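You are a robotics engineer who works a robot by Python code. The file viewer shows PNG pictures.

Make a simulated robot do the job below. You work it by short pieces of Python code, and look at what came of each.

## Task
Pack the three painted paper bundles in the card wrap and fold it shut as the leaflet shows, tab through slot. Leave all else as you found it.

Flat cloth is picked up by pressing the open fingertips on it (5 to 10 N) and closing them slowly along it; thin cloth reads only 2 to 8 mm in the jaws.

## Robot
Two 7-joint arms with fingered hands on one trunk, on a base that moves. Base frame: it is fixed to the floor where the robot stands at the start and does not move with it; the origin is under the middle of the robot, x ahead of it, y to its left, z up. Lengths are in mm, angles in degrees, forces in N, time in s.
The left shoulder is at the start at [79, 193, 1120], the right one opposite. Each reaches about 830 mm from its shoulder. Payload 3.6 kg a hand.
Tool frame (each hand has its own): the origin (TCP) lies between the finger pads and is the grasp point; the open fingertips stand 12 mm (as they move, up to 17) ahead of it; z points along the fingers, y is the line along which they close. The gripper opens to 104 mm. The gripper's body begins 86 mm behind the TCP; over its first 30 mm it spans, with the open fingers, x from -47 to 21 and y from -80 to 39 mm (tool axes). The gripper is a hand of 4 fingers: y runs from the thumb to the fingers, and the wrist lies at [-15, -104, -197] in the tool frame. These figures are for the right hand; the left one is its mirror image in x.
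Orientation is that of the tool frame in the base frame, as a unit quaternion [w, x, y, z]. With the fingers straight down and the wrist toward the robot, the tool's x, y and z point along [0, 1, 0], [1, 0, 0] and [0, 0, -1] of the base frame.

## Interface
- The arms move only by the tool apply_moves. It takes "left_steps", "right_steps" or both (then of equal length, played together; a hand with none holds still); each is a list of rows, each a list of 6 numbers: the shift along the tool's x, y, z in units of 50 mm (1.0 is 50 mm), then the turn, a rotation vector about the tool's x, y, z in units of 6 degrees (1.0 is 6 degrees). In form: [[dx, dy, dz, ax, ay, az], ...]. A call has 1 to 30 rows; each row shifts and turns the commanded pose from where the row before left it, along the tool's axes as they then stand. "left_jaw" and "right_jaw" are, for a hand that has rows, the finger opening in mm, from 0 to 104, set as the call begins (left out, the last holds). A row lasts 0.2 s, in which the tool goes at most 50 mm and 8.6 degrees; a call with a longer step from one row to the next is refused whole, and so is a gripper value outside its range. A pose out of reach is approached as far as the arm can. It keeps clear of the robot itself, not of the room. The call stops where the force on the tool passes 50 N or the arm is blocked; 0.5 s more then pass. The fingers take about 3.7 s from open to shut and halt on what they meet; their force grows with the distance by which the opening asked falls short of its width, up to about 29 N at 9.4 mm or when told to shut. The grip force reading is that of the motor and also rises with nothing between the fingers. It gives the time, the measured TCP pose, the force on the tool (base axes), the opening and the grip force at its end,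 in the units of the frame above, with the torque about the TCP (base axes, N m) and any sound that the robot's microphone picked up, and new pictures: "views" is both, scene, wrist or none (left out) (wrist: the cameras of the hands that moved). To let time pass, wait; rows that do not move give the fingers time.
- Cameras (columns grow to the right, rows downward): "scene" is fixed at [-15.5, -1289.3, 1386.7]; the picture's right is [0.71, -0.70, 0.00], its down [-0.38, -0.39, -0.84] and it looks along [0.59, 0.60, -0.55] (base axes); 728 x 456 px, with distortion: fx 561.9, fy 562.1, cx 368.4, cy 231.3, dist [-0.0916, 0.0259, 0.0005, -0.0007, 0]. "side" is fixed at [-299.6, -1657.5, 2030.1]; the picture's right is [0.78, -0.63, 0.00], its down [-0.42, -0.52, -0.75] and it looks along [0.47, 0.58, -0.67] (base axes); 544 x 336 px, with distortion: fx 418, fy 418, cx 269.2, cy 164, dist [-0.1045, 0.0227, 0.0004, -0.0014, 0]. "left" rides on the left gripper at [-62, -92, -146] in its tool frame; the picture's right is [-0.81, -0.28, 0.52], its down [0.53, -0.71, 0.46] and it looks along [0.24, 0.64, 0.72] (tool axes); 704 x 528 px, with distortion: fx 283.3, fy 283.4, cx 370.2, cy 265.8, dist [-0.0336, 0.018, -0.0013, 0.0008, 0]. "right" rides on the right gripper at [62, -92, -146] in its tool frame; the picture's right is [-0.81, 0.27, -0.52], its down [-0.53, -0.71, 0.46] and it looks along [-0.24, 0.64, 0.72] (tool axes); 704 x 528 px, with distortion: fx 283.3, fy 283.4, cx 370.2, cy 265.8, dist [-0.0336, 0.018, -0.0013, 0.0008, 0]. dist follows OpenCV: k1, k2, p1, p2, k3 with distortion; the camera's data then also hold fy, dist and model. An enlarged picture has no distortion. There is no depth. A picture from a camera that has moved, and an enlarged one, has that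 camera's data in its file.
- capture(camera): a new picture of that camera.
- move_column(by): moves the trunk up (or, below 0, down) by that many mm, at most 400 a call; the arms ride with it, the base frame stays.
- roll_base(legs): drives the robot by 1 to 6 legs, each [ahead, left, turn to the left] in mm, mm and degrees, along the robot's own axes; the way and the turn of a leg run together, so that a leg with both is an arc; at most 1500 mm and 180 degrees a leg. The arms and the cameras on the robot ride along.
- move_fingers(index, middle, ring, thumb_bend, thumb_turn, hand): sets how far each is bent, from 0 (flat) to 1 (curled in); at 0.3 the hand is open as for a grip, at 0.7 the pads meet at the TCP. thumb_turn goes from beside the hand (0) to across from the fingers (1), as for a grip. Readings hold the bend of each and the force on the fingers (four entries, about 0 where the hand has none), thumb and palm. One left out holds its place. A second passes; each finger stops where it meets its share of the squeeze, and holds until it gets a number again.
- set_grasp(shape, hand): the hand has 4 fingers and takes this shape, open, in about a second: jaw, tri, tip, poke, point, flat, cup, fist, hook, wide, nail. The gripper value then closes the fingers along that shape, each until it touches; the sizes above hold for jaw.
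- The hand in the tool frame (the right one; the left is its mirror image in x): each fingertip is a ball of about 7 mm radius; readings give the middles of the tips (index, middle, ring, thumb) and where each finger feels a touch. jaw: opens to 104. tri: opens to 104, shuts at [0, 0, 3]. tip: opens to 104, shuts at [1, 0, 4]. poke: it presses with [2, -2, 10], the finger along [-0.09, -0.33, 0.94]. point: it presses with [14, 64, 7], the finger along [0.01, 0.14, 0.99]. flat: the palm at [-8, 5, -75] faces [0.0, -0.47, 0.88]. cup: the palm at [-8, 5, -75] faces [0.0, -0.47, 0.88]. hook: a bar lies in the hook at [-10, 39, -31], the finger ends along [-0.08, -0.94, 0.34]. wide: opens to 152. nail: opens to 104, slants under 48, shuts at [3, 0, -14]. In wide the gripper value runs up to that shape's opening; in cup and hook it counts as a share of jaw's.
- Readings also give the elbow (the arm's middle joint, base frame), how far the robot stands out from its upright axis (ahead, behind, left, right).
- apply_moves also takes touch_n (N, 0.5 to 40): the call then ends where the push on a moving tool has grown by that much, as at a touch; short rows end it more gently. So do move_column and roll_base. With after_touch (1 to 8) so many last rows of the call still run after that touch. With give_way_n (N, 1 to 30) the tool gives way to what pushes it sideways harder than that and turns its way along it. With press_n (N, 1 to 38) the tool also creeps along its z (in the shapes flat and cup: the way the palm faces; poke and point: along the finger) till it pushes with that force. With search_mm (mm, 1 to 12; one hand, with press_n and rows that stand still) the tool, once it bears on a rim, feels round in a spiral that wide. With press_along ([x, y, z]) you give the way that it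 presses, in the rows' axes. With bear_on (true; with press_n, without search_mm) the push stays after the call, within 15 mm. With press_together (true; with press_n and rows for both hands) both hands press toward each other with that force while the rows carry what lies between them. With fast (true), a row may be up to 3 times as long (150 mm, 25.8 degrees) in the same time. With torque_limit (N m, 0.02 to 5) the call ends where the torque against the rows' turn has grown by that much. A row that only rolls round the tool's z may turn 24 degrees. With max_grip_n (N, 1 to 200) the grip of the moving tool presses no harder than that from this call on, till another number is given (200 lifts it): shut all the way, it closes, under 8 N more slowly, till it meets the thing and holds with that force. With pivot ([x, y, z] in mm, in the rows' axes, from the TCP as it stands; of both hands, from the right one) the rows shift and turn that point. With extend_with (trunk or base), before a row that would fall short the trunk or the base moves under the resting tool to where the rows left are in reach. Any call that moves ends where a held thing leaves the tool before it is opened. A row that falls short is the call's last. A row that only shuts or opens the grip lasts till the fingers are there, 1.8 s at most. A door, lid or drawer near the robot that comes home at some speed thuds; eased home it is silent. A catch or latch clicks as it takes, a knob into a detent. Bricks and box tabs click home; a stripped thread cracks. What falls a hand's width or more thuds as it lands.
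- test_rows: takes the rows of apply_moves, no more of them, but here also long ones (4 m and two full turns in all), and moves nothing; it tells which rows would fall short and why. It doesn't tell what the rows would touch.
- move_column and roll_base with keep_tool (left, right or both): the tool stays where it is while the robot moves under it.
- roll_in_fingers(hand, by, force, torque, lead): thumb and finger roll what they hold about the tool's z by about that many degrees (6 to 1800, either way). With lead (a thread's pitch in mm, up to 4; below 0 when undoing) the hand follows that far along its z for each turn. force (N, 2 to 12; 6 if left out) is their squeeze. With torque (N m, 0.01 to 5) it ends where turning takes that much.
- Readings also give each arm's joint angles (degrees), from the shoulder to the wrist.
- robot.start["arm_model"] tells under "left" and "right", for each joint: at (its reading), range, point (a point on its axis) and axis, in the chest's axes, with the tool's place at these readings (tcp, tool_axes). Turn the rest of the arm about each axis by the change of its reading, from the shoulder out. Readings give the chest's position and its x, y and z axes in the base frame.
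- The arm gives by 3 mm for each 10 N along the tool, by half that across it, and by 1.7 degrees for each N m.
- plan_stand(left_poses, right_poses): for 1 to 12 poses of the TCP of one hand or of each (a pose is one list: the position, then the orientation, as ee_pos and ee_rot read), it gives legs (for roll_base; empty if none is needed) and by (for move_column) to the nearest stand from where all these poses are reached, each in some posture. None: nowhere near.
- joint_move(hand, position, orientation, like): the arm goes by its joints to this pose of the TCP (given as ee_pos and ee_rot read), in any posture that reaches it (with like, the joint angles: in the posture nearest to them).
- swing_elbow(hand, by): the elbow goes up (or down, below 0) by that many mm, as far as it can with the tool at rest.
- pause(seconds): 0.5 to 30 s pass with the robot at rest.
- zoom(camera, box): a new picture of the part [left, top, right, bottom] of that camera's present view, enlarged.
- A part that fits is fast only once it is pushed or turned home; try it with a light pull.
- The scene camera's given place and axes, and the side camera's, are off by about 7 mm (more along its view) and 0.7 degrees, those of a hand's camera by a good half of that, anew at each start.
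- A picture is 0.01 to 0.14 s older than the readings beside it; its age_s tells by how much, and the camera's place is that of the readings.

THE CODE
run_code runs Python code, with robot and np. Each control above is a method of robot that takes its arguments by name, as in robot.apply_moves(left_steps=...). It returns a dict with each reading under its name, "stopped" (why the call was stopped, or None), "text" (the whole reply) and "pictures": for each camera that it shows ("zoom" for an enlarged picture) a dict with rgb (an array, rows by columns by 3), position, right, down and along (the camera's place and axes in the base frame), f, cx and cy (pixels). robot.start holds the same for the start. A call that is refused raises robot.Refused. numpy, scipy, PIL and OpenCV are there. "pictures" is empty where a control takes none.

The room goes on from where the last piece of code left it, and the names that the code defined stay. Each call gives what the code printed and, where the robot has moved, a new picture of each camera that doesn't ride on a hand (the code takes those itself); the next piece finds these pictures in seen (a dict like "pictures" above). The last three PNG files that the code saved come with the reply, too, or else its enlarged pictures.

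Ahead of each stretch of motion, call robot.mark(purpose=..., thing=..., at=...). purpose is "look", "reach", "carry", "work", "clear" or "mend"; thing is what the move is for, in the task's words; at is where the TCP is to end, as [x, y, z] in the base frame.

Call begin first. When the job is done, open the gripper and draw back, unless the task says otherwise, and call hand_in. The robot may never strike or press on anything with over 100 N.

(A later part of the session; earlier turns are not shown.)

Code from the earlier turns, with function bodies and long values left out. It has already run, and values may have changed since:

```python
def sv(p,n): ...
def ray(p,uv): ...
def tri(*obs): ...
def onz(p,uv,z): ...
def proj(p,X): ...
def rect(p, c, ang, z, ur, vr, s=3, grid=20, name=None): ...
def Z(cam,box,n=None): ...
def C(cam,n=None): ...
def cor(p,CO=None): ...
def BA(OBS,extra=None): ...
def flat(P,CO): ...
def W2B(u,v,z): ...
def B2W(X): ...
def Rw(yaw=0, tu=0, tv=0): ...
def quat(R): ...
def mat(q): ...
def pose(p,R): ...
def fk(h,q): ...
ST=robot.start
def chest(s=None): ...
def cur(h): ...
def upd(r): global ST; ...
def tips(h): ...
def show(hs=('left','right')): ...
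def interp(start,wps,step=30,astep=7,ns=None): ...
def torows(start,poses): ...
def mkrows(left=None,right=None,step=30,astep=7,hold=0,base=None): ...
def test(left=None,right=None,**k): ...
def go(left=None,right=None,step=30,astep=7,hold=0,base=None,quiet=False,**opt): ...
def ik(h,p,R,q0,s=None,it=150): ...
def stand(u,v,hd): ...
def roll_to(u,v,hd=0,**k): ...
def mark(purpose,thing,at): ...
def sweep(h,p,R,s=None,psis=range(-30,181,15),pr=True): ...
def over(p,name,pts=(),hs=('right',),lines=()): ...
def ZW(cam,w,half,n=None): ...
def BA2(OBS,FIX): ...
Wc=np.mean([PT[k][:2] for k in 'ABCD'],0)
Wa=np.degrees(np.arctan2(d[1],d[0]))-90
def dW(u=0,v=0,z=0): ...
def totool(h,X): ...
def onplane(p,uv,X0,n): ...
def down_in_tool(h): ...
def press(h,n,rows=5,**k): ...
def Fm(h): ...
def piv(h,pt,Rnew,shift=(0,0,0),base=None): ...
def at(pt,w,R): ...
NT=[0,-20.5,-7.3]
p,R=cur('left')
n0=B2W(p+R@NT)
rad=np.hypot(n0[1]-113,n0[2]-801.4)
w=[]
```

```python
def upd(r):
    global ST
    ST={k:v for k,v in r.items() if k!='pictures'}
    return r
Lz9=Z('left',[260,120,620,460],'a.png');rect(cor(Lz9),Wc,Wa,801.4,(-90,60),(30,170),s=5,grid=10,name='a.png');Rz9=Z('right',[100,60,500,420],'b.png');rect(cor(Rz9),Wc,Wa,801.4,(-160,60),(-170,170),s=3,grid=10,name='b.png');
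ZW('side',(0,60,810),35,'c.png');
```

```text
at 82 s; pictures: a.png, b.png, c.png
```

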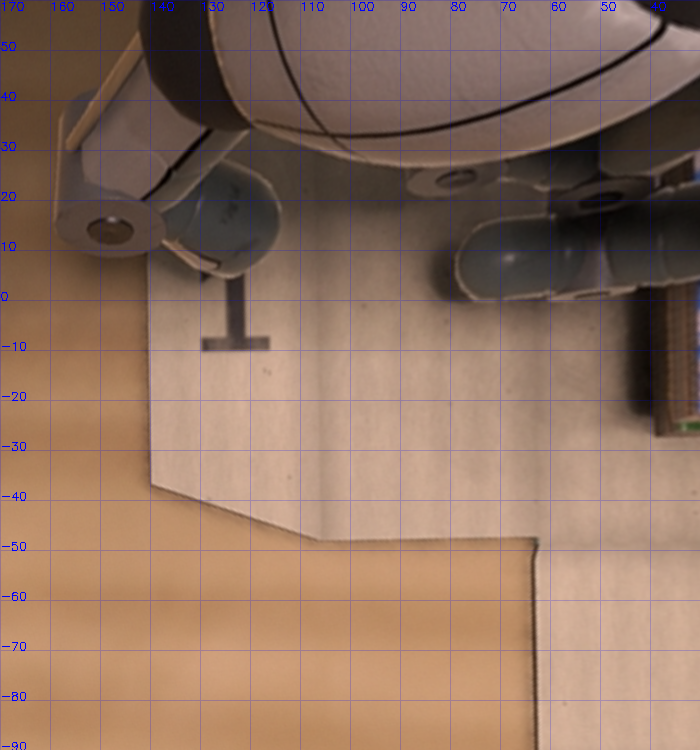

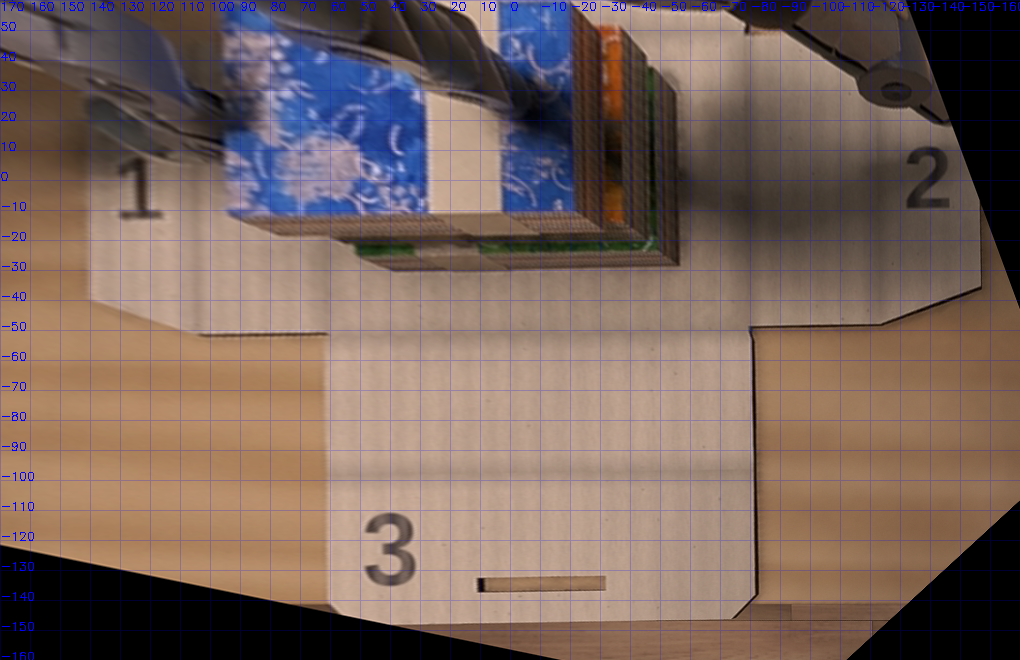

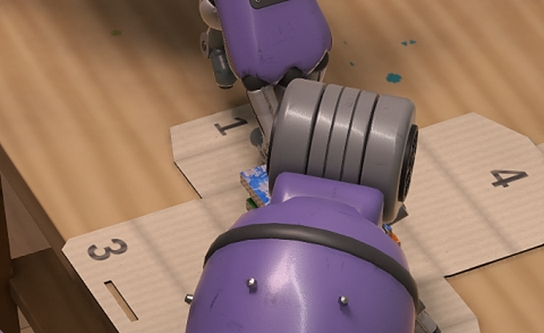

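```python
Wc0,Wa0=Wc.copy(),Wa
Wc=W2B(-0.4,-8.3,0)[:2];Wa=Wa+0.8
mark('mend','card wrap, flap 1',W2B(0,129,795))
press('right',12,rows=4,bear_on=True);print(tips('right'))
Rn=Rw(-90,0,-6);NT=[3,-21.8,-7.0]
r=go([at(NT,(0,146,822),Rw(-90,0,6))+(12,),at(NT,(0,152,807),Rn)+(10,),at(NT,(0,152,797),Rn)+(2,)],touch_n=2);print(tips('left'),ST.get('left_touch'))
press('left',3,rows=4);print(tips('left'),ST.get('left_touch'))
Lz9=Z('left',[300,220,520,440],'a.png');ZW('right',(0,145,810),22,'b.png');rect(cor(Lz9),Wc,Wa,801.4,(-60,20),(60,170),s=6,grid=10,name='c.png');
```

```text
t 83.2 stopped: None {}
right W [  0.6 -83.7 829.7] F [-0.6 -0.9 10.3] w 104.1 gf 0.0 ff [10.2, 0.0, 0.1, 0.0, 0.0, 0.0] q [ 56.  42. -31. 126.  62. -70. -47.] elb [-261. -383.  907.]
mean [-0.63 -0.2   9.09]
[[   3.   -24.4  829.9]
 [ -11.3  -88.8  875.9]
 [  -0.2  -92.9  889.7]
 [   1.5 -142.4  826.4]]
t 85.9 stopped: stopped in row 9 (left hand): the force on the tool changed by as much as was asked; the commanded pose now lies on the row's line, as far along as the tool got {}
left W [ -3.2 129.3 795.4] F [-0.5 -0.1  1.3] w 37.6 gf 0.0 ff [0.1, 0.0, 0.0, 0.1, 1.0, 0.0] q [ 84.  56. -67. 105. 102. -58. -54.] elb [-205.  447. 1007.]
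[[ -3.5 103.8 810.9]
 [  5.9 138.4 841.2]
 [ 21.9 142.1 850.1]
 [ -4.9 157.7 807.4]] [None, None, None, [2.4, -29.1, -6.3]]
t 87.2 stopped: None {}
left W [ -4.3 130.3 795.3] F [ 0.6 -0.2  2.5] w 38.3 gf 0.0 ff [0.0, 0.1, 0.0, 0.0, 2.7, 0.0] q [ 84.  56. -67. 105. 102. -58. -54.] elb [-205.  447. 1007.]
mean [-0.11  0.17  2.24]
[[ -4.7 104.8 810.8]
 [  4.8 139.4 841.1]
 [ 20.8 143.  850. ]
 [ -5.4 158.4 807.3]] [None, None, None, [2.5, -29.3, -8.2]]
at 87 s; pictures: scene, side, a.png, b.png, c.png
```

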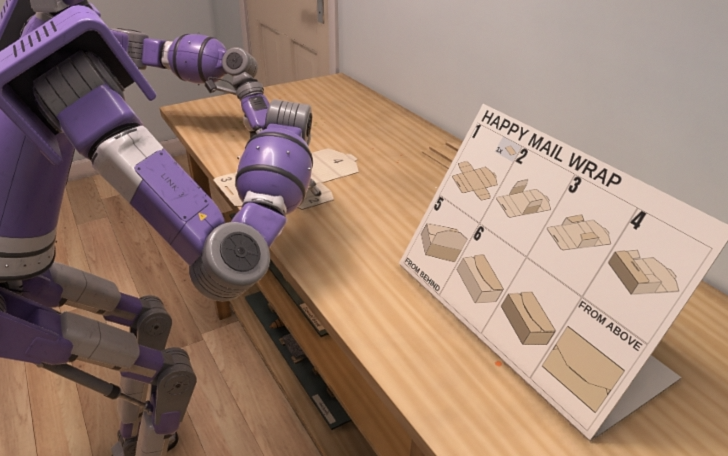

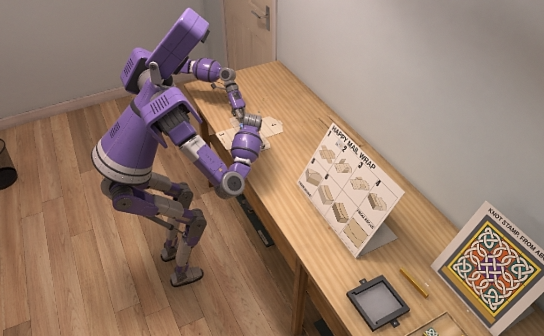

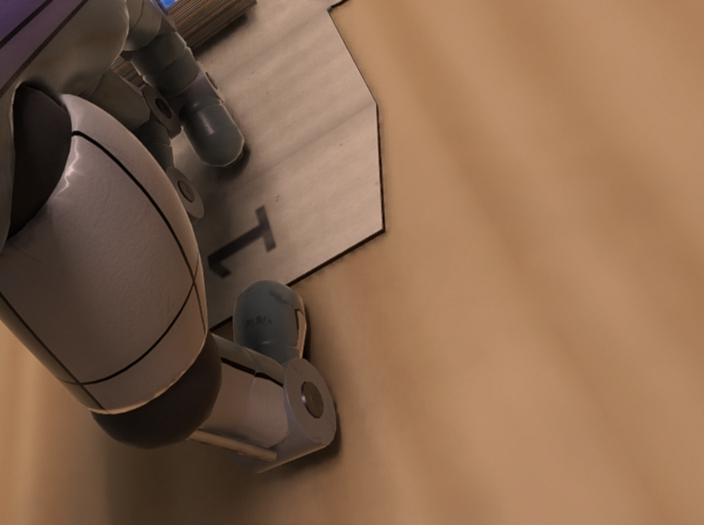

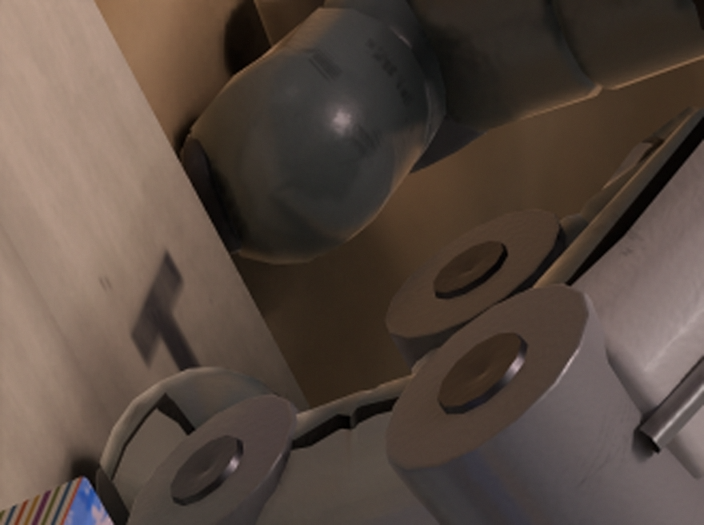

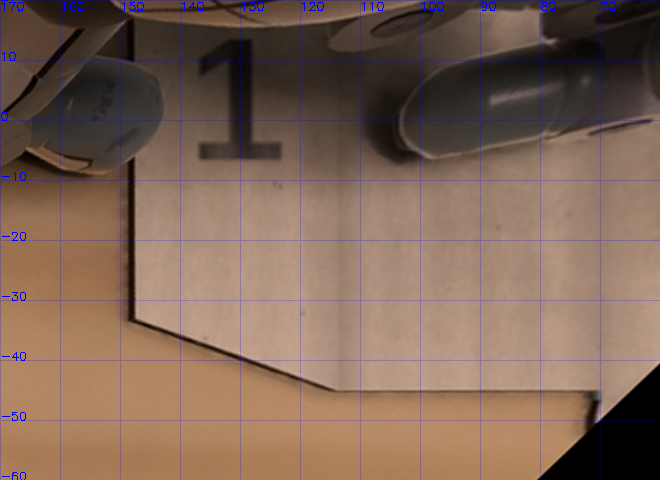

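```python
ZW('left',(-25,145,801),35,'a.png');ZW('right',(-40,135,801),14,'b.png');ZW('right',(-40,-135,801),30,'c.png');
```

```text
at 87 s; pictures: a.png, b.png, c.png
```

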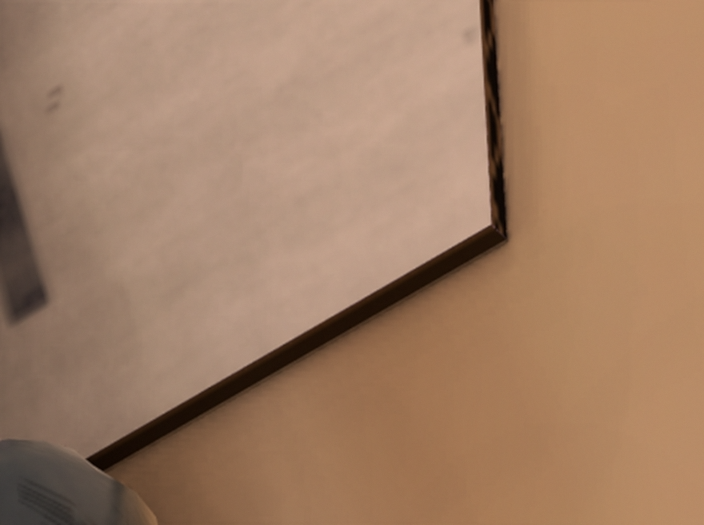

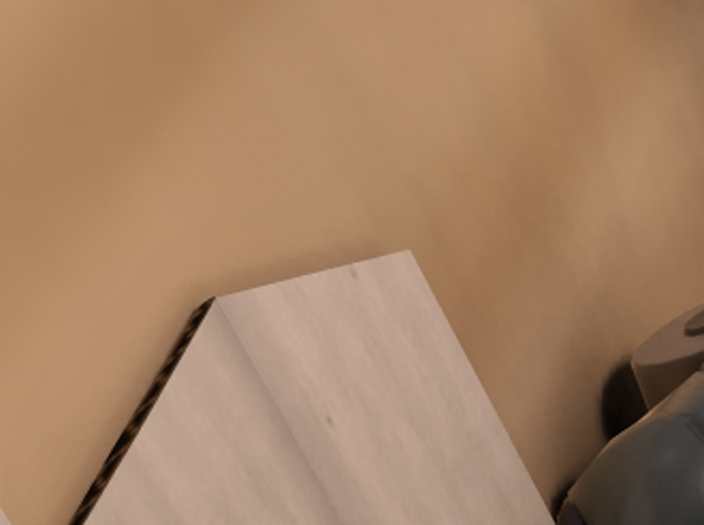

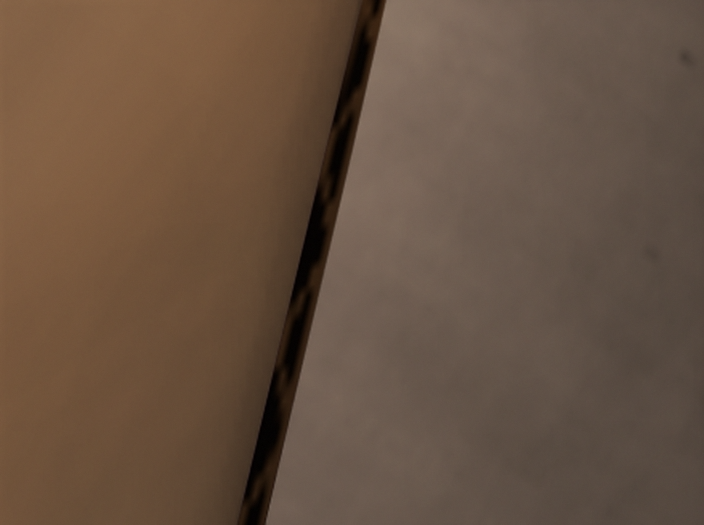

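```python
def nail(h='left',pt=None):
    p,R=cur(h);ft=np.array(ST[h+'_fingertips'][3]);return B2W(p+R@(ft+[0,6.2,7.9]))
def rep(h='left'):
    p,R=cur(h);tc=ST.get(h+'_touch') or []
    print('tips',tips(h)[[0,3]].tolist(),'nail',nail(h),'\ntool tips',ST[h+'_fingertips'][0],ST[h+'_fingertips'][3],'touch',tc,[B2W(p+R@np.array(t)).tolist() for t in tc if t],'\nFL',Fm('left'),'FR',Fm('right'))
rep()
mark('work','card wrap, flap 1',W2B(0,110,820))
n=nail();r=go([piv('left',NT,Rw(-90,0,-3),(0,-1.5,-0.3))+(1,),piv('left',NT,Rw(-90,0,-3),(0,145.3-n[1],-0.3))+(1.2,)],hold=3,press_n=3);rep()
ZW('left',(-10,145,805),60,'a.png');ZW('right',(0,145,810),22,'b.png');
```

```text
tips [[-4.7, 104.8, 810.8], [-5.4, 158.4, 807.3]] nail [ -5.4 151.4 800.1] 
tool tips [-0.3, 27.0, -12.8] [-1.1, -26.7, -14.8] touch [None, None, None, [2.5, -29.3, -8.2]] [[-1.8, 160.3, 800.4]] 
FL [-0.11  0.17  2.24] FR [-0.45 -2.33 11.19]
t 89.5 stopped: None {}
left W [ -3.5 125.3 795.1] F [0.2 4.5 3. ] w 39.9 gf 0.1 ff [0.8, 0.0, 0.0, 0.0, 5.5, 0.0] q [ 86.  54. -68. 106.  98. -59. -50.] elb [-197.  438. 1009.]
tips [[-4.4, 98.5, 810.5], [-5.4, 153.7, 808.9]] nail [ -5.4 147.1 801.4] 
tool tips [-1.2, 27.5, -14.0] [-1.7, -27.7, -15.3] touch [[-5.8, 23.5, -5.8], None, None, [1.2, -25.4, -7.0]] [[-9.1, 102.1, 802.1], [-2.5, 151.0, 800.8]] 
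FL [0.48 3.98 3.1 ] FR [-0.58 -2.36 11.13]
at 89 s; pictures: scene, side, a.png, b.png
```

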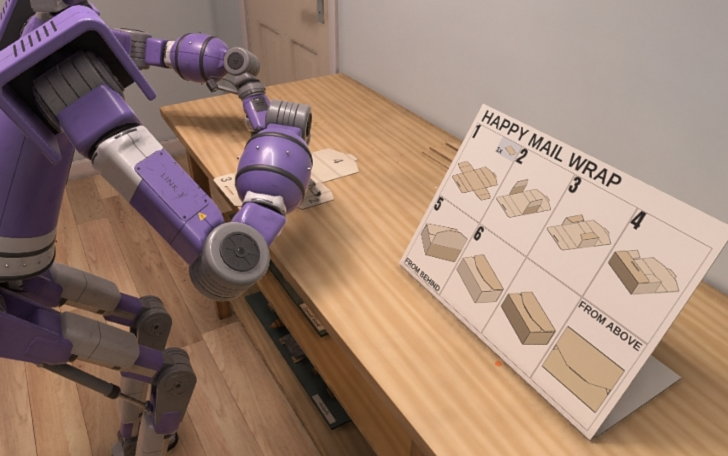

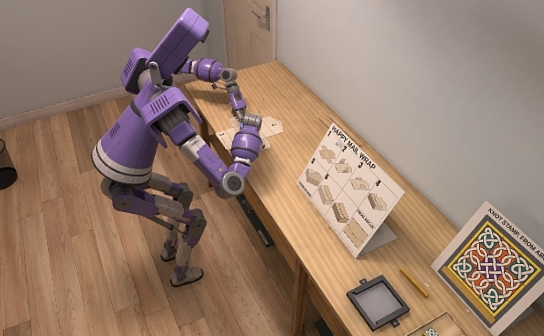

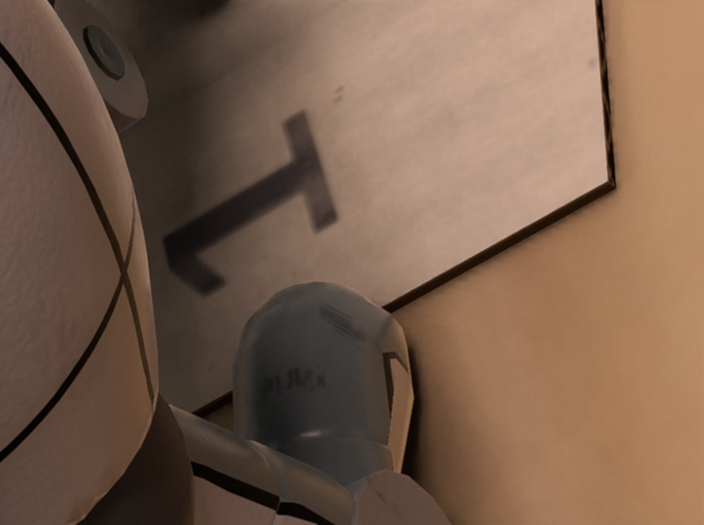

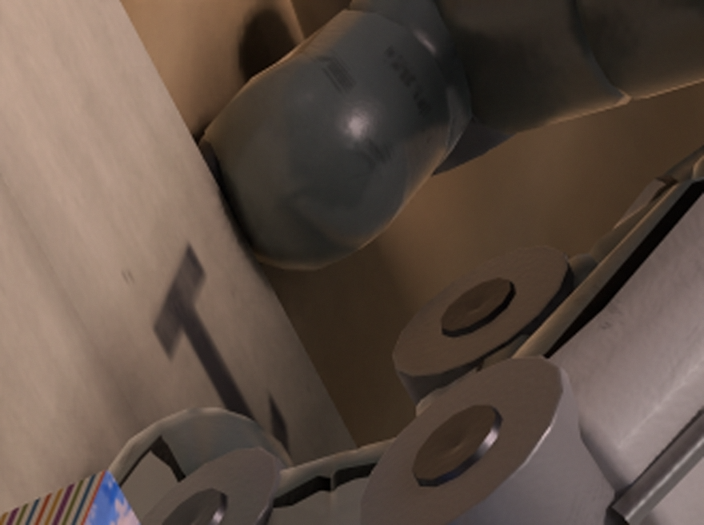

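```python
NT=[1,-21.5,-7.2]
w=[piv('left',NT,Rw(-90,0,-3-22*s),(0,-1.45*s*s,14.5*s)) for s in np.linspace(0,1,11)[1:]]
r=go(w,hold=2,press_n=5,press_along=[0,float(np.cos(.2)),float(np.sin(.2))]);rep()
ZW('left',(-10,135,812),90,'a.png');ZW('right',(0,135,815),30,'b.png');ZW('side',(0,130,815),16,'c.png');
```

```text
t 92.0 stopped: None {}
left W [ -3.7 124.2 817.4] F [-1.2  6.9  0.9] w 37.6 gf 0.1 ff [0.0, 0.1, 0.1, 0.1, 5.7, 0.0] q [ 73.  58. -56. 100. 124. -56. -75.] elb [-231.  450.  990.]
tips [[-4.8, 105.1, 841.6], [-5.6, 154.6, 820.9]] nail [ -5.7 145.6 816.3] 
tool tips [-1.2, 27.5, -14.0] [-2.0, -26.1, -15.9] touch [None, None, None, [1.1, -21.2, -8.2]] [[-2.6, 146.9, 816.0]] 
FL [-0.7   6.02  1.27] FR [ 0.02 -3.52 11.58]
at 92 s; pictures: scene, side, a.png, b.png, c.png
```

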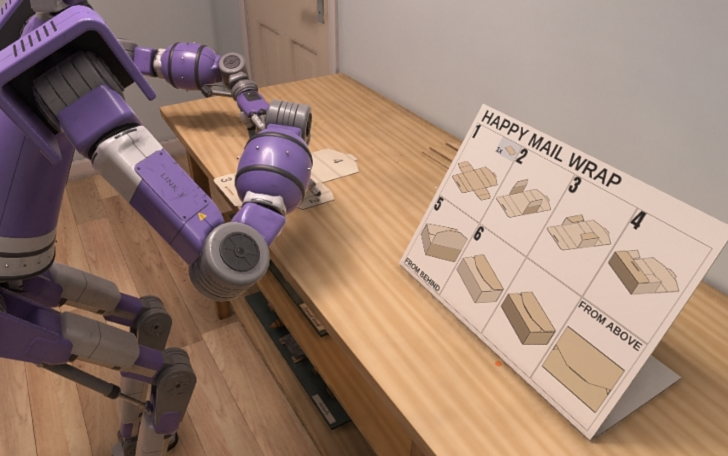

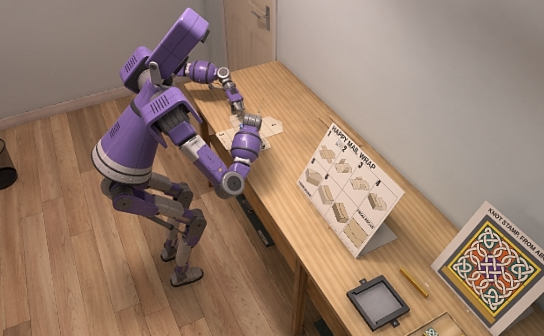

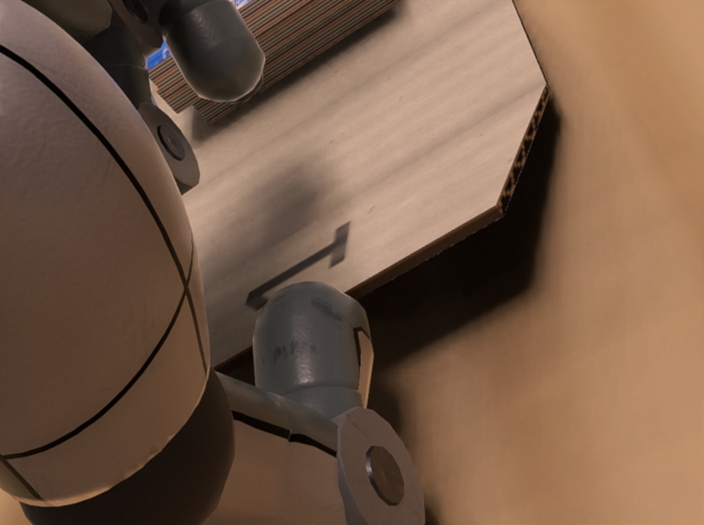

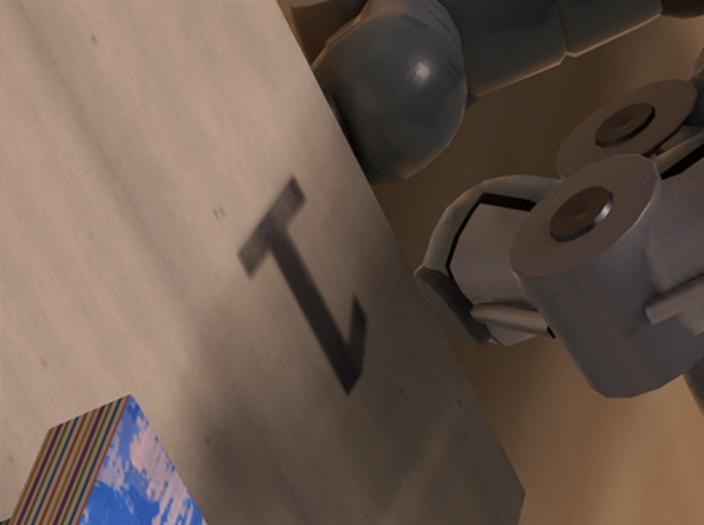

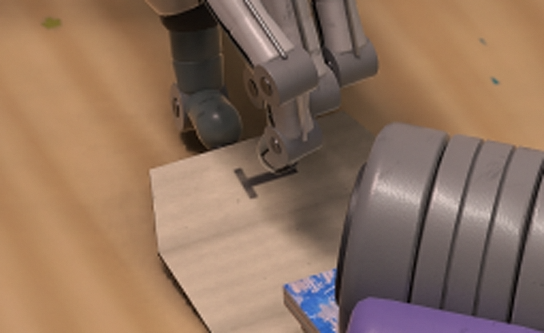

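```python
Z0=801.5
GEO={1:dict(d=(0,1),s=70.3,L=[43.3,34]),2:dict(d=(0,-1),s=70.3,L=[43.3,34]),3:dict(d=(-1,0),s=49.5,L=[46.5,49.5]),4:dict(d=(1,0),s=49.5,L=[48.3,63.5,13])}
def fp(f,ang,k,a,lat,off=0,pose=(0,0,0)):
    # point on flap f, panel k, a mm from its crease, lat along crease (u for 1,2; v for 3,4), off toward outer face
    g=GEO[f];r=g['s'];z=Z0;ph=0
    for i in range(k+1):
        ph+=np.radians(ang[i]);l=g['L'][i] if i<k else a;r+=l*np.cos(ph);z+=l*np.sin(ph)
    r+=off*np.sin(ph);z-=off*np.cos(ph)
    u,v=(lat,r*g['d'][1]) if f<3 else (r*g['d'][0],lat)
    c,s=np.cos(np.radians(pose[2])),np.sin(np.radians(pose[2]))
    return np.array([pose[0]+c*u-s*v,pose[1]+s*u+c*v,z])
def outline(f,ang,off=0,pose=(0,0,0)):
    P=lambda k,a,l:fp(f,ang,k,a,l,off,pose)
    if f<3: half=[(0,0,48),(1,0,48),(1,34,36.3)];ex=[]
    elif f==3: half=[(0,0,70.7),(1,0,70.7),(1,41.5,70.7),(1,49.5,62.7)];ex=[[P(1,34.7,21.2),P(1,39.4,21.2),P(1,39.4,-21.2),P(1,34.7,-21.2),P(1,34.7,21.2)]]
    else: half=[(0,0,70.7),(1,0,70.7),(1,45.3,70.7),(1,63.5,30.5),(2,0,20),(2,6,20),(2,13,15)];ex=[[P(2,0,20),P(2,0,-20)]]
    L=[P(*h) for h in half]+[P(k,a,-l) for k,a,l in half[::-1]]
    return [L+[L[0]],[P(1,0,half[1][2]),P(1,0,-half[1][2])]]+ex
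f1=ZW('left',(-20,105,812),130,'a.png');f2=ZW('right',(-10,110,815),55,'b.png');f3=ZW('side',(0,110,815),22,'c.png');
```

```text
at 92 s; pictures: a.png, b.png, c.png
```

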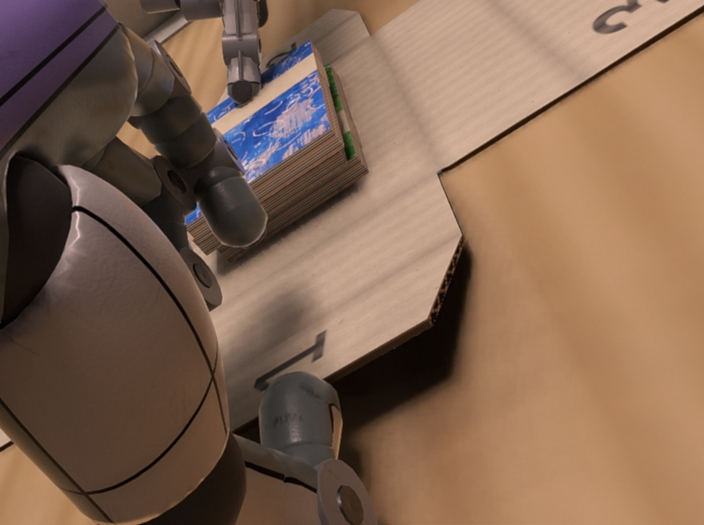

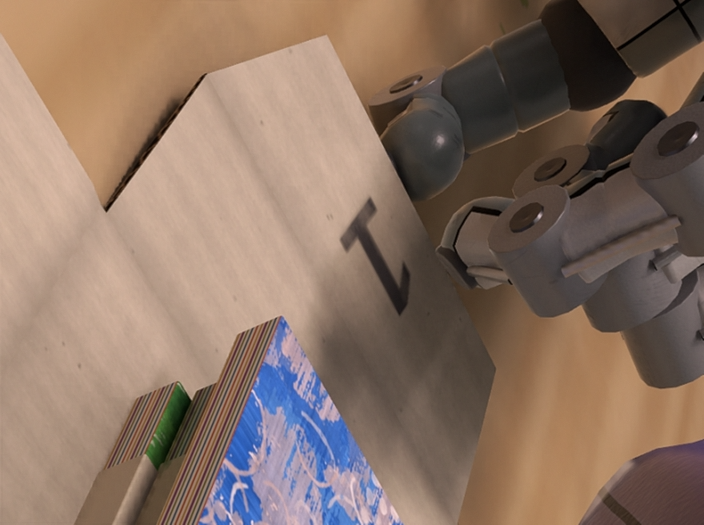

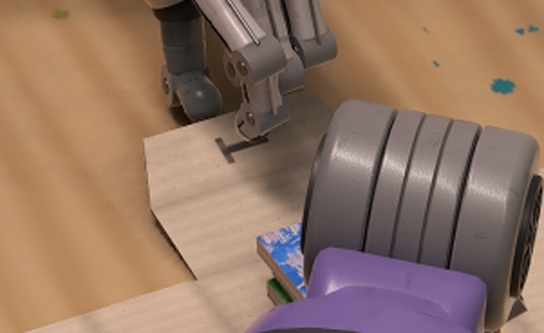

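```python
def T3(*obs):
    X,e=tri(*[(cor(p),uv) for p,uv in obs]);return B2W(X),e
for nm,a_,b_,c_ in [('base',(439,174),(107,211),(196,279)),('crease',(461,234),(206,74),(151,208)),('edge',(428,319),(327,36),(144,139))]:
    print(nm,T3((f1,a_),(f2,b_),(f3,c_)),T3((f1,a_),(f2,b_)))
print(ST['left_ft_torque'],ST['left_mean force'])
```

```text
base (array([-48.3,  71.7, 800.5]), [0.6, 0.3, 0.9]) (array([-47.9,  71.7, 800.7]), [0.1, 0.1])
crease (array([-48.5, 114. , 807.2]), [1.1, 0.1, 1.0]) (array([-48. , 113.9, 807.3]), [0.6, 0.6])
edge (array([-36.7, 146.7, 816.2]), [0.6, 0.4, 1.0]) (array([-36.3, 146.8, 816.5]), [0.1, 0.1])
[0.02, -0.02, 0.02] [0.53, 6.04, 1.27]
at 92 s; pictures: none, as the robot has not moved
```

```python
def wdir(h,u,v,z):
    d=cur(h)[1].T@dW(u,v,z);return [float(x) for x in d/np.linalg.norm(d)]
def pol(h,pt,c=(71.3,801)):
    p,R=cur(h);n=B2W(p+R@np.array(pt,float));return n,np.hypot(abs(n[1])-c[0],n[2]-c[1]),np.degrees(np.arctan2(n[2]-c[1],abs(n[1])-c[0]))
NT=[1,-21.2,-8.2]
for a1,dr in [(28,0.9),(44,1.2)]:
    n,r0,a0=pol('left',NT);print(n,r0,a0)
    w=[at(NT,(n[0],71.3+(r0-dr*s)*np.cos(np.radians(a0+(a1-a0)*s)),801+(r0-dr*s)*np.sin(np.radians(a0+(a1-a0)*s))),Rw(-90,0,-25)) for s in np.linspace(0,1,7)[1:]]
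    am=np.radians((a0+a1)/2-3)
    go(w,hold=2 if a1>40 else 0,press_n=5,press_along=wdir('left',0,-np.cos(am),-np.sin(am)));rep()
    if ST['left_finger forces'][4]<1: break
print(pol('left',NT))
f1=ZW('left',(-20,105,822),130,'a.png');f2=ZW('right',(-10,110,830),55,'b.png');f3=ZW('side',(0,110,830),22,'c.png');
```

```text
[ -2.7 146.9 816. ] 77.07373093343803 11.222458069444833
t 93.7 stopped: None {}
left W [ -4.5 117.1 838.6] F [0.  4.4 1.3] w 37.8 gf 0.1 ff [0.0, 0.0, 0.0, 0.1, 3.9, 0.1] q [ 75.  58. -56. 103. 123. -55. -71.] elb [-228.  455.  994.]
tips [[-5.8, 98.0, 862.8], [-6.3, 146.5, 842.4]] nail [ -6.2 137.6 837.8] 
tool tips [-1.2, 27.5, -14.0] [-1.7, -25.1, -15.8] touch [None, None, None, [1.2, -19.0, -8.2]] [[-3.3, 137.8, 838.1]] 
FL [0.02 4.39 1.3 ] FR [ 0.33 -3.1  10.7 ]
[ -3.5 139.8 837.2] 77.47702885371899 27.854980655842663
t 95.8 stopped: None {}
left W [ -4.5  99.4 853.2] F [0.5 0.6 0.3] w 37.5 gf 0.0 ff [0.0, 0.1, 0.1, 0.0, 0.1, 0.1] q [ 77.  56. -56. 104. 121. -55. -67.] elb [-222.  449.  997.]
tips [[-5.8, 80.5, 877.6], [-6.4, 130.5, 855.1]] nail [ -6.5 121.5 850.6] 
tool tips [-1.2, 27.5, -14.0] [-2.1, -27.3, -14.9] touch [] [] 
FL [ 0.   -0.32  0.19] FR [-0.2  -3.04 11.82]
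(array([ -3.4, 122.1, 851.6]), np.float64(71.70076708097342), np.float64(44.886990719499366))
at 96 s; pictures: scene, side, a.png, b.png, c.png
```

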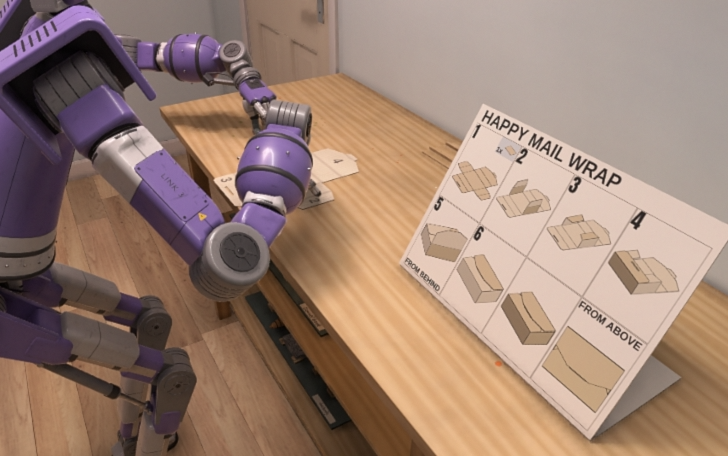

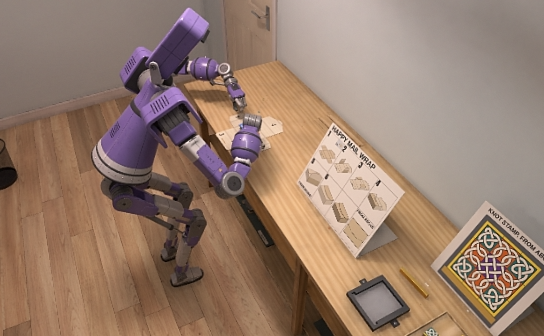

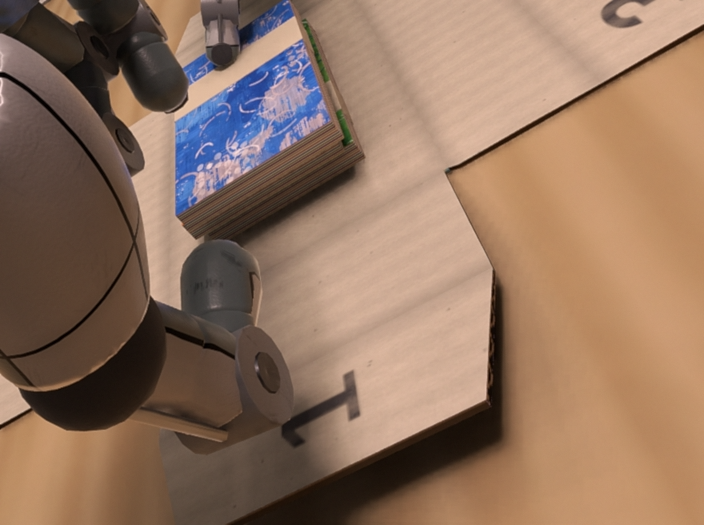

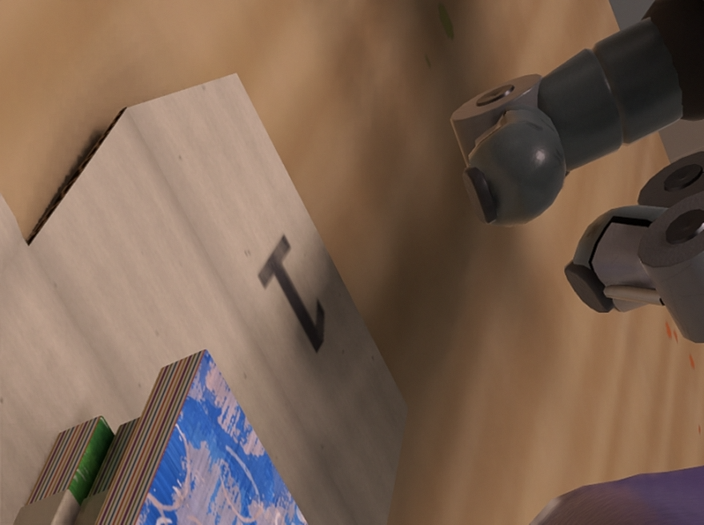

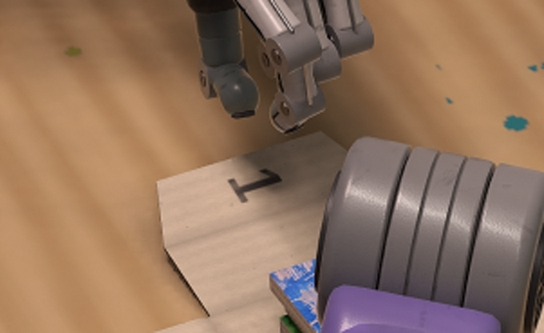

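```python
for nm,a_,b_,c_ in [('base',(446,172),(28,247),(207,316)),('crease',(493,269),(127,107),(164,243)),('edge',(486,400),(236,73),(156,181))]:
    print(nm,T3((f1,a_),(f2,b_),(f3,c_)),T3((f1,a_),(f2,b_)))
```

```text
base (array([-48.5,  70.9, 800.9]), [1.2, 0.6, 1.8]) (array([-47.7,  70.5, 801. ]), [0.4, 0.4])
crease (array([-48.2, 114.5, 807.1]), [1.1, 0.6, 1.0]) (array([-47.8, 113.9, 806.8]), [0.7, 0.7])
edge (array([-36.8, 147. , 813.5]), [1.3, 0.1, 1.3]) (array([-36.1, 146.9, 813.7]), [0.6, 0.6])
at 96 s; pictures: none, as the robot has not moved
```

```python
TB=[-1.5,-27.3,-14.9]
def pw(r,a,u=8,s=1,c=(70.3,801.5)): return (u,s*(c[0]+r*np.cos(np.radians(a))),c[1]+r*np.sin(np.radians(a)))
mark('work','card wrap, flap 1',W2B(8,50,860))
w=[at(TB,(6,158,832),Rw(-90,0,-16))+(15,),at(TB,(8,160,813),Rw(-90,0,-9))+(8,),at(TB,(8,158,809.3),Rw(-90,0,-9))+(3,),at(TB,(8,153,809.3),Rw(-90,0,-9))+(2.5,),
   at(TB,pw(81,14),Rw(-90,0,-22))+(3.5,),at(TB,pw(77,24),Rw(-90,0,-25))+(5,),at(TB,pw(72,34),Rw(-90,0,-25))+(5,)]
go(w,hold=2,touch_n=8);rep()
f1=ZW('left',(-10,105,830),130,'a.png');f2=ZW('right',(-10,110,830),55,'b.png');
```

```text
t 102.7 stopped: None {}
left W [  9.7 100.7 840.8] F [-0.   1.2  0. ] w 38.3 gf 0.1 ff [0.0, 0.0, 0.0, 0.1, 0.8, 0.0] q [ 77.  54. -56. 100. 121. -56. -69.] elb [-214.  442.  987.]
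tips [[8.5, 81.9, 865.3], [7.6, 131.8, 842.5]] nail [  7.6 122.8 838.1] 
tool tips [-1.2, 27.5, -14.0] [-2.1, -27.3, -14.9] touch [None, None, None, [-1.7, -19.9, -16.8]] [[8.0, 125.9, 847.4]] 
FL [-0.2   1.18 -0.27] FR [ 0.06 -2.29 11.63]
at 103 s; pictures: scene, side, a.png, b.png
```

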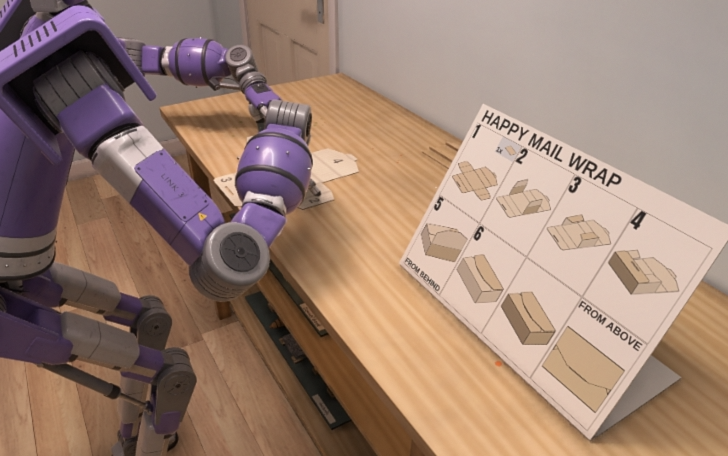

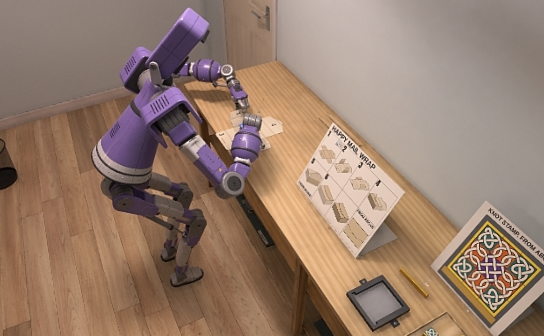

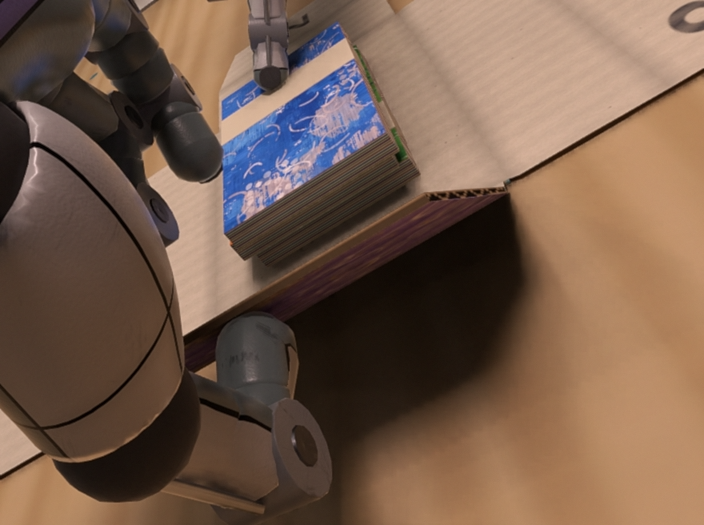

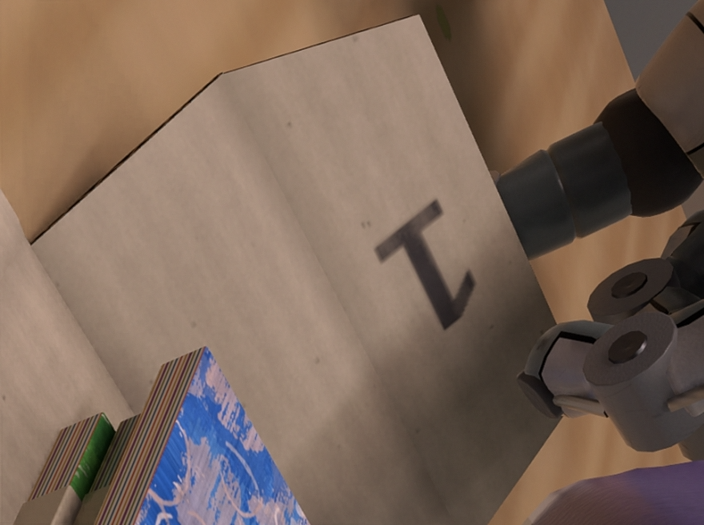

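```python
w=[at(TB,pw(r_,a_,u_),Rw(-90,0,t_)) for r_,a_,u_,t_ in [(70,44,10,-24),(68,55,11,-23),(67,66,12,-22),(66.5,77,13,-21),(66,88,13,-20),(66,97,13,-19),(66,105,13,-18),(66,111,13,-18)]]
go(w,hold=2,touch_n=6);rep()
f1=ZW('left',(-10,60,840),130,'a.png');f2=ZW('right',(-10,50,845),65,'b.png');f3=ZW('side',(0,60,850),22,'c.png');
```

```text
t 106.8 stopped: None {}
left W [ 15.5  14.4 857.2] F [-1.2 -0.   0.2] w 40.0 gf 0.0 ff [0.1, 0.0, 0.0, 0.0, 0.4, 0.1] q [ 89.  43. -65. 103. 103. -53. -46.] elb [-154.  396.  991.]
tips [[14.3, -7.4, 879.0], [12.3, 44.9, 864.5]] nail [ 12.3  36.5 858.9] 
tool tips [-1.2, 27.5, -14.0] [-3.2, -26.7, -16.3] touch [None, None, None, [1.5, -20.9, -8.1]] [[17.0, 36.8, 858.5]] 
FL [ 0.1  -0.25  0.29] FR [ 0.01 -1.84 11.19]
at 107 s; pictures: scene, side, a.png, b.png, c.png
```

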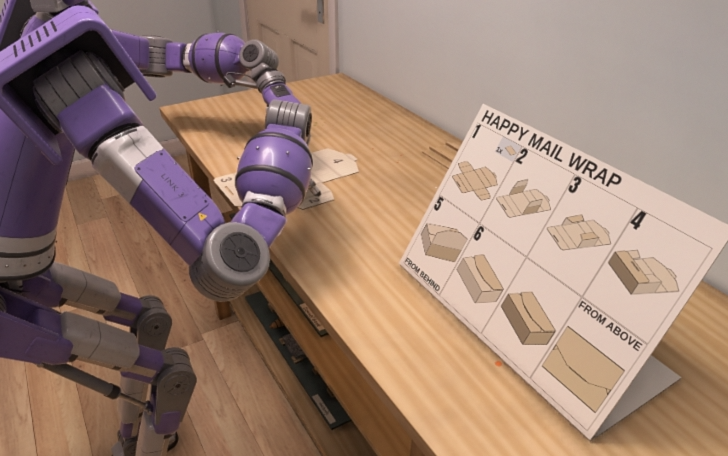

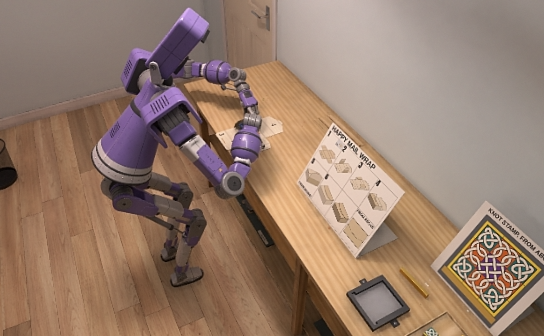

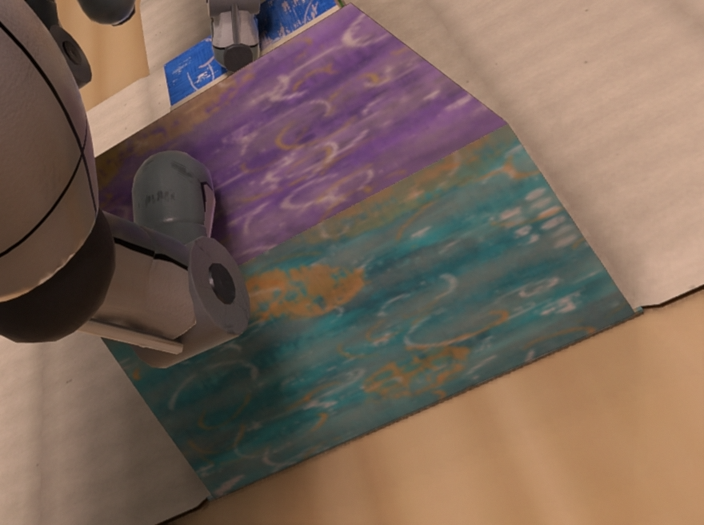

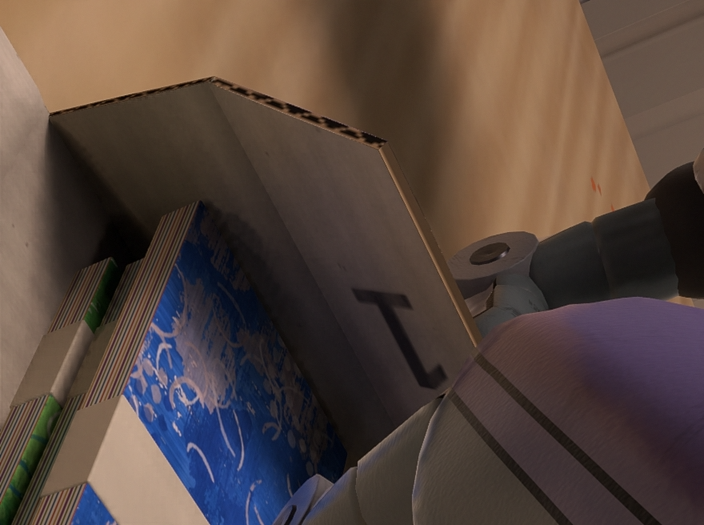

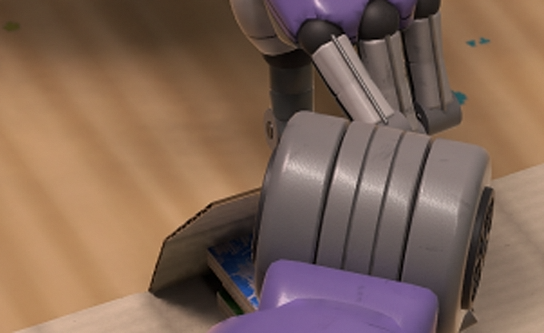

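```python
def angs(c,e,s=1):
    t1=np.degrees(np.arctan2(c[2]-Z0,s*c[1]-70.3));return round(t1),round(np.degrees(np.arctan2(e[2]-c[2],s*(e[1]-c[1])))%360-t1)
c_,e_=T3((f1,(506,123)),(f2,(213,76))),T3((f1,(351,4)),(f2,(386,141)));print(c_,e_,angs(c_[0],e_[0]))
w=[at(TB,pw(r_,a_,u_),Rw(-90,0,t_)) for r_,a_,u_,t_ in [(67,100,12,-17),(68,88,10,-15),(71,76,7,-13),(77,66,4,-10)]]
go(w,hold=2);rep()
f1=ZW('left',(-10,75,840),130,'a.png');f2=ZW('right',(-10,70,845),65,'b.png');f3=ZW('side',(0,70,850),22,'c.png');
```

```text
(array([-47.3,  49.7, 839.9]), [0.9, 0.9]) (array([-35.3,  29.8, 866.3]), [0.5, 0.5]) (118, 9)
t 108.6 stopped: None {}
left W [  4.3  72.3 859.8] F [0.  0.  0.5] w 38.4 gf 0.0 ff [0.1, 0.0, 0.0, 0.0, 0.1, 0.0] q [ 91.  50. -65. 108. 102. -59. -44.] elb [-174.  422. 1015.]
tips [[3.2, 47.6, 878.4], [3.5, 100.8, 870.2]] nail [  3.5  93.3 863.5] 
tool tips [-1.2, 27.5, -14.0] [-0.7, -26.3, -15.2] touch [] [] 
FL [ 0.14  0.58 -0.28] FR [ 0.32 -1.68 11.17]
at 109 s; pictures: scene, side, a.png, b.png, c.png
```

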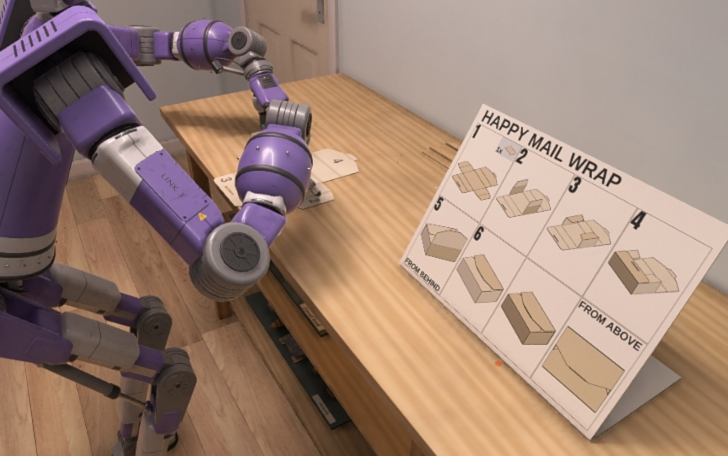

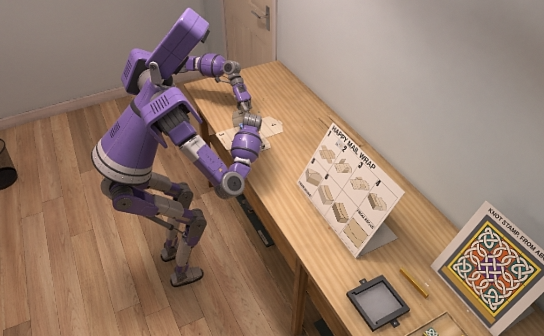

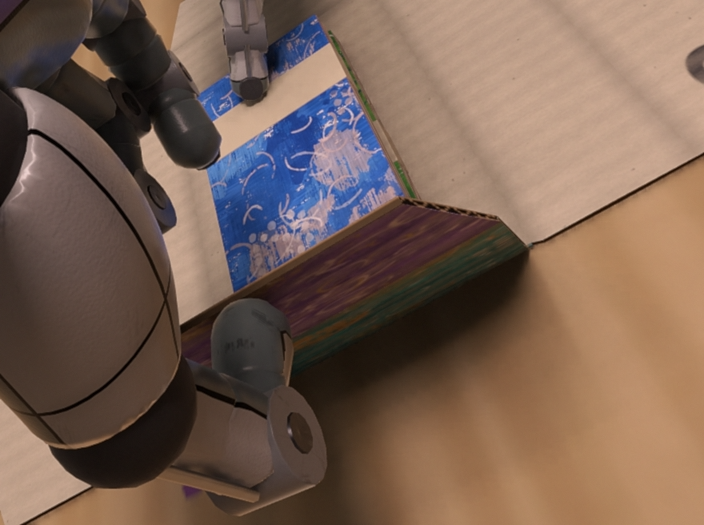

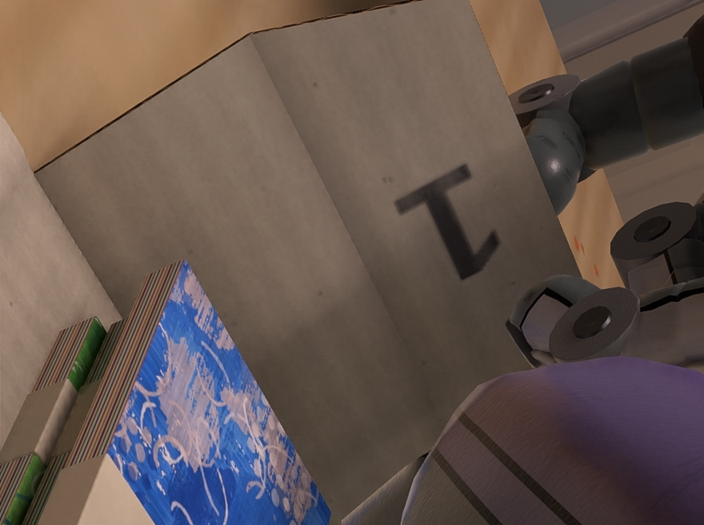

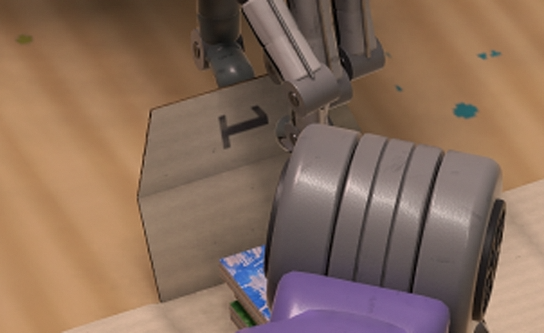

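```python
c_,e_=T3((f1,(498,216)),(f2,(251,33)),(f3,(138,198))),T3((f1,(400,198)),(f3,(151,109)));print(c_,e_,angs(c_[0],e_[0]))
print(B2W(onplane(cor(f1),(400,198),W2B(-36,0,0),dW(1,0,0))))
rect(cor(f1),Wc,Wa,824.5,(-50,50),(-70,70),s=5,grid=10,name='a.png');
```

```text
(array([-47.5,  86.5, 841.7]), [2.1, 0.7, 1.5]) (array([-35.5,  95.5, 874.7]), [1.8, 1.8]) (68, 7)
[-36.  105.1 887.3]
at 109 s; pictures: a.png
```

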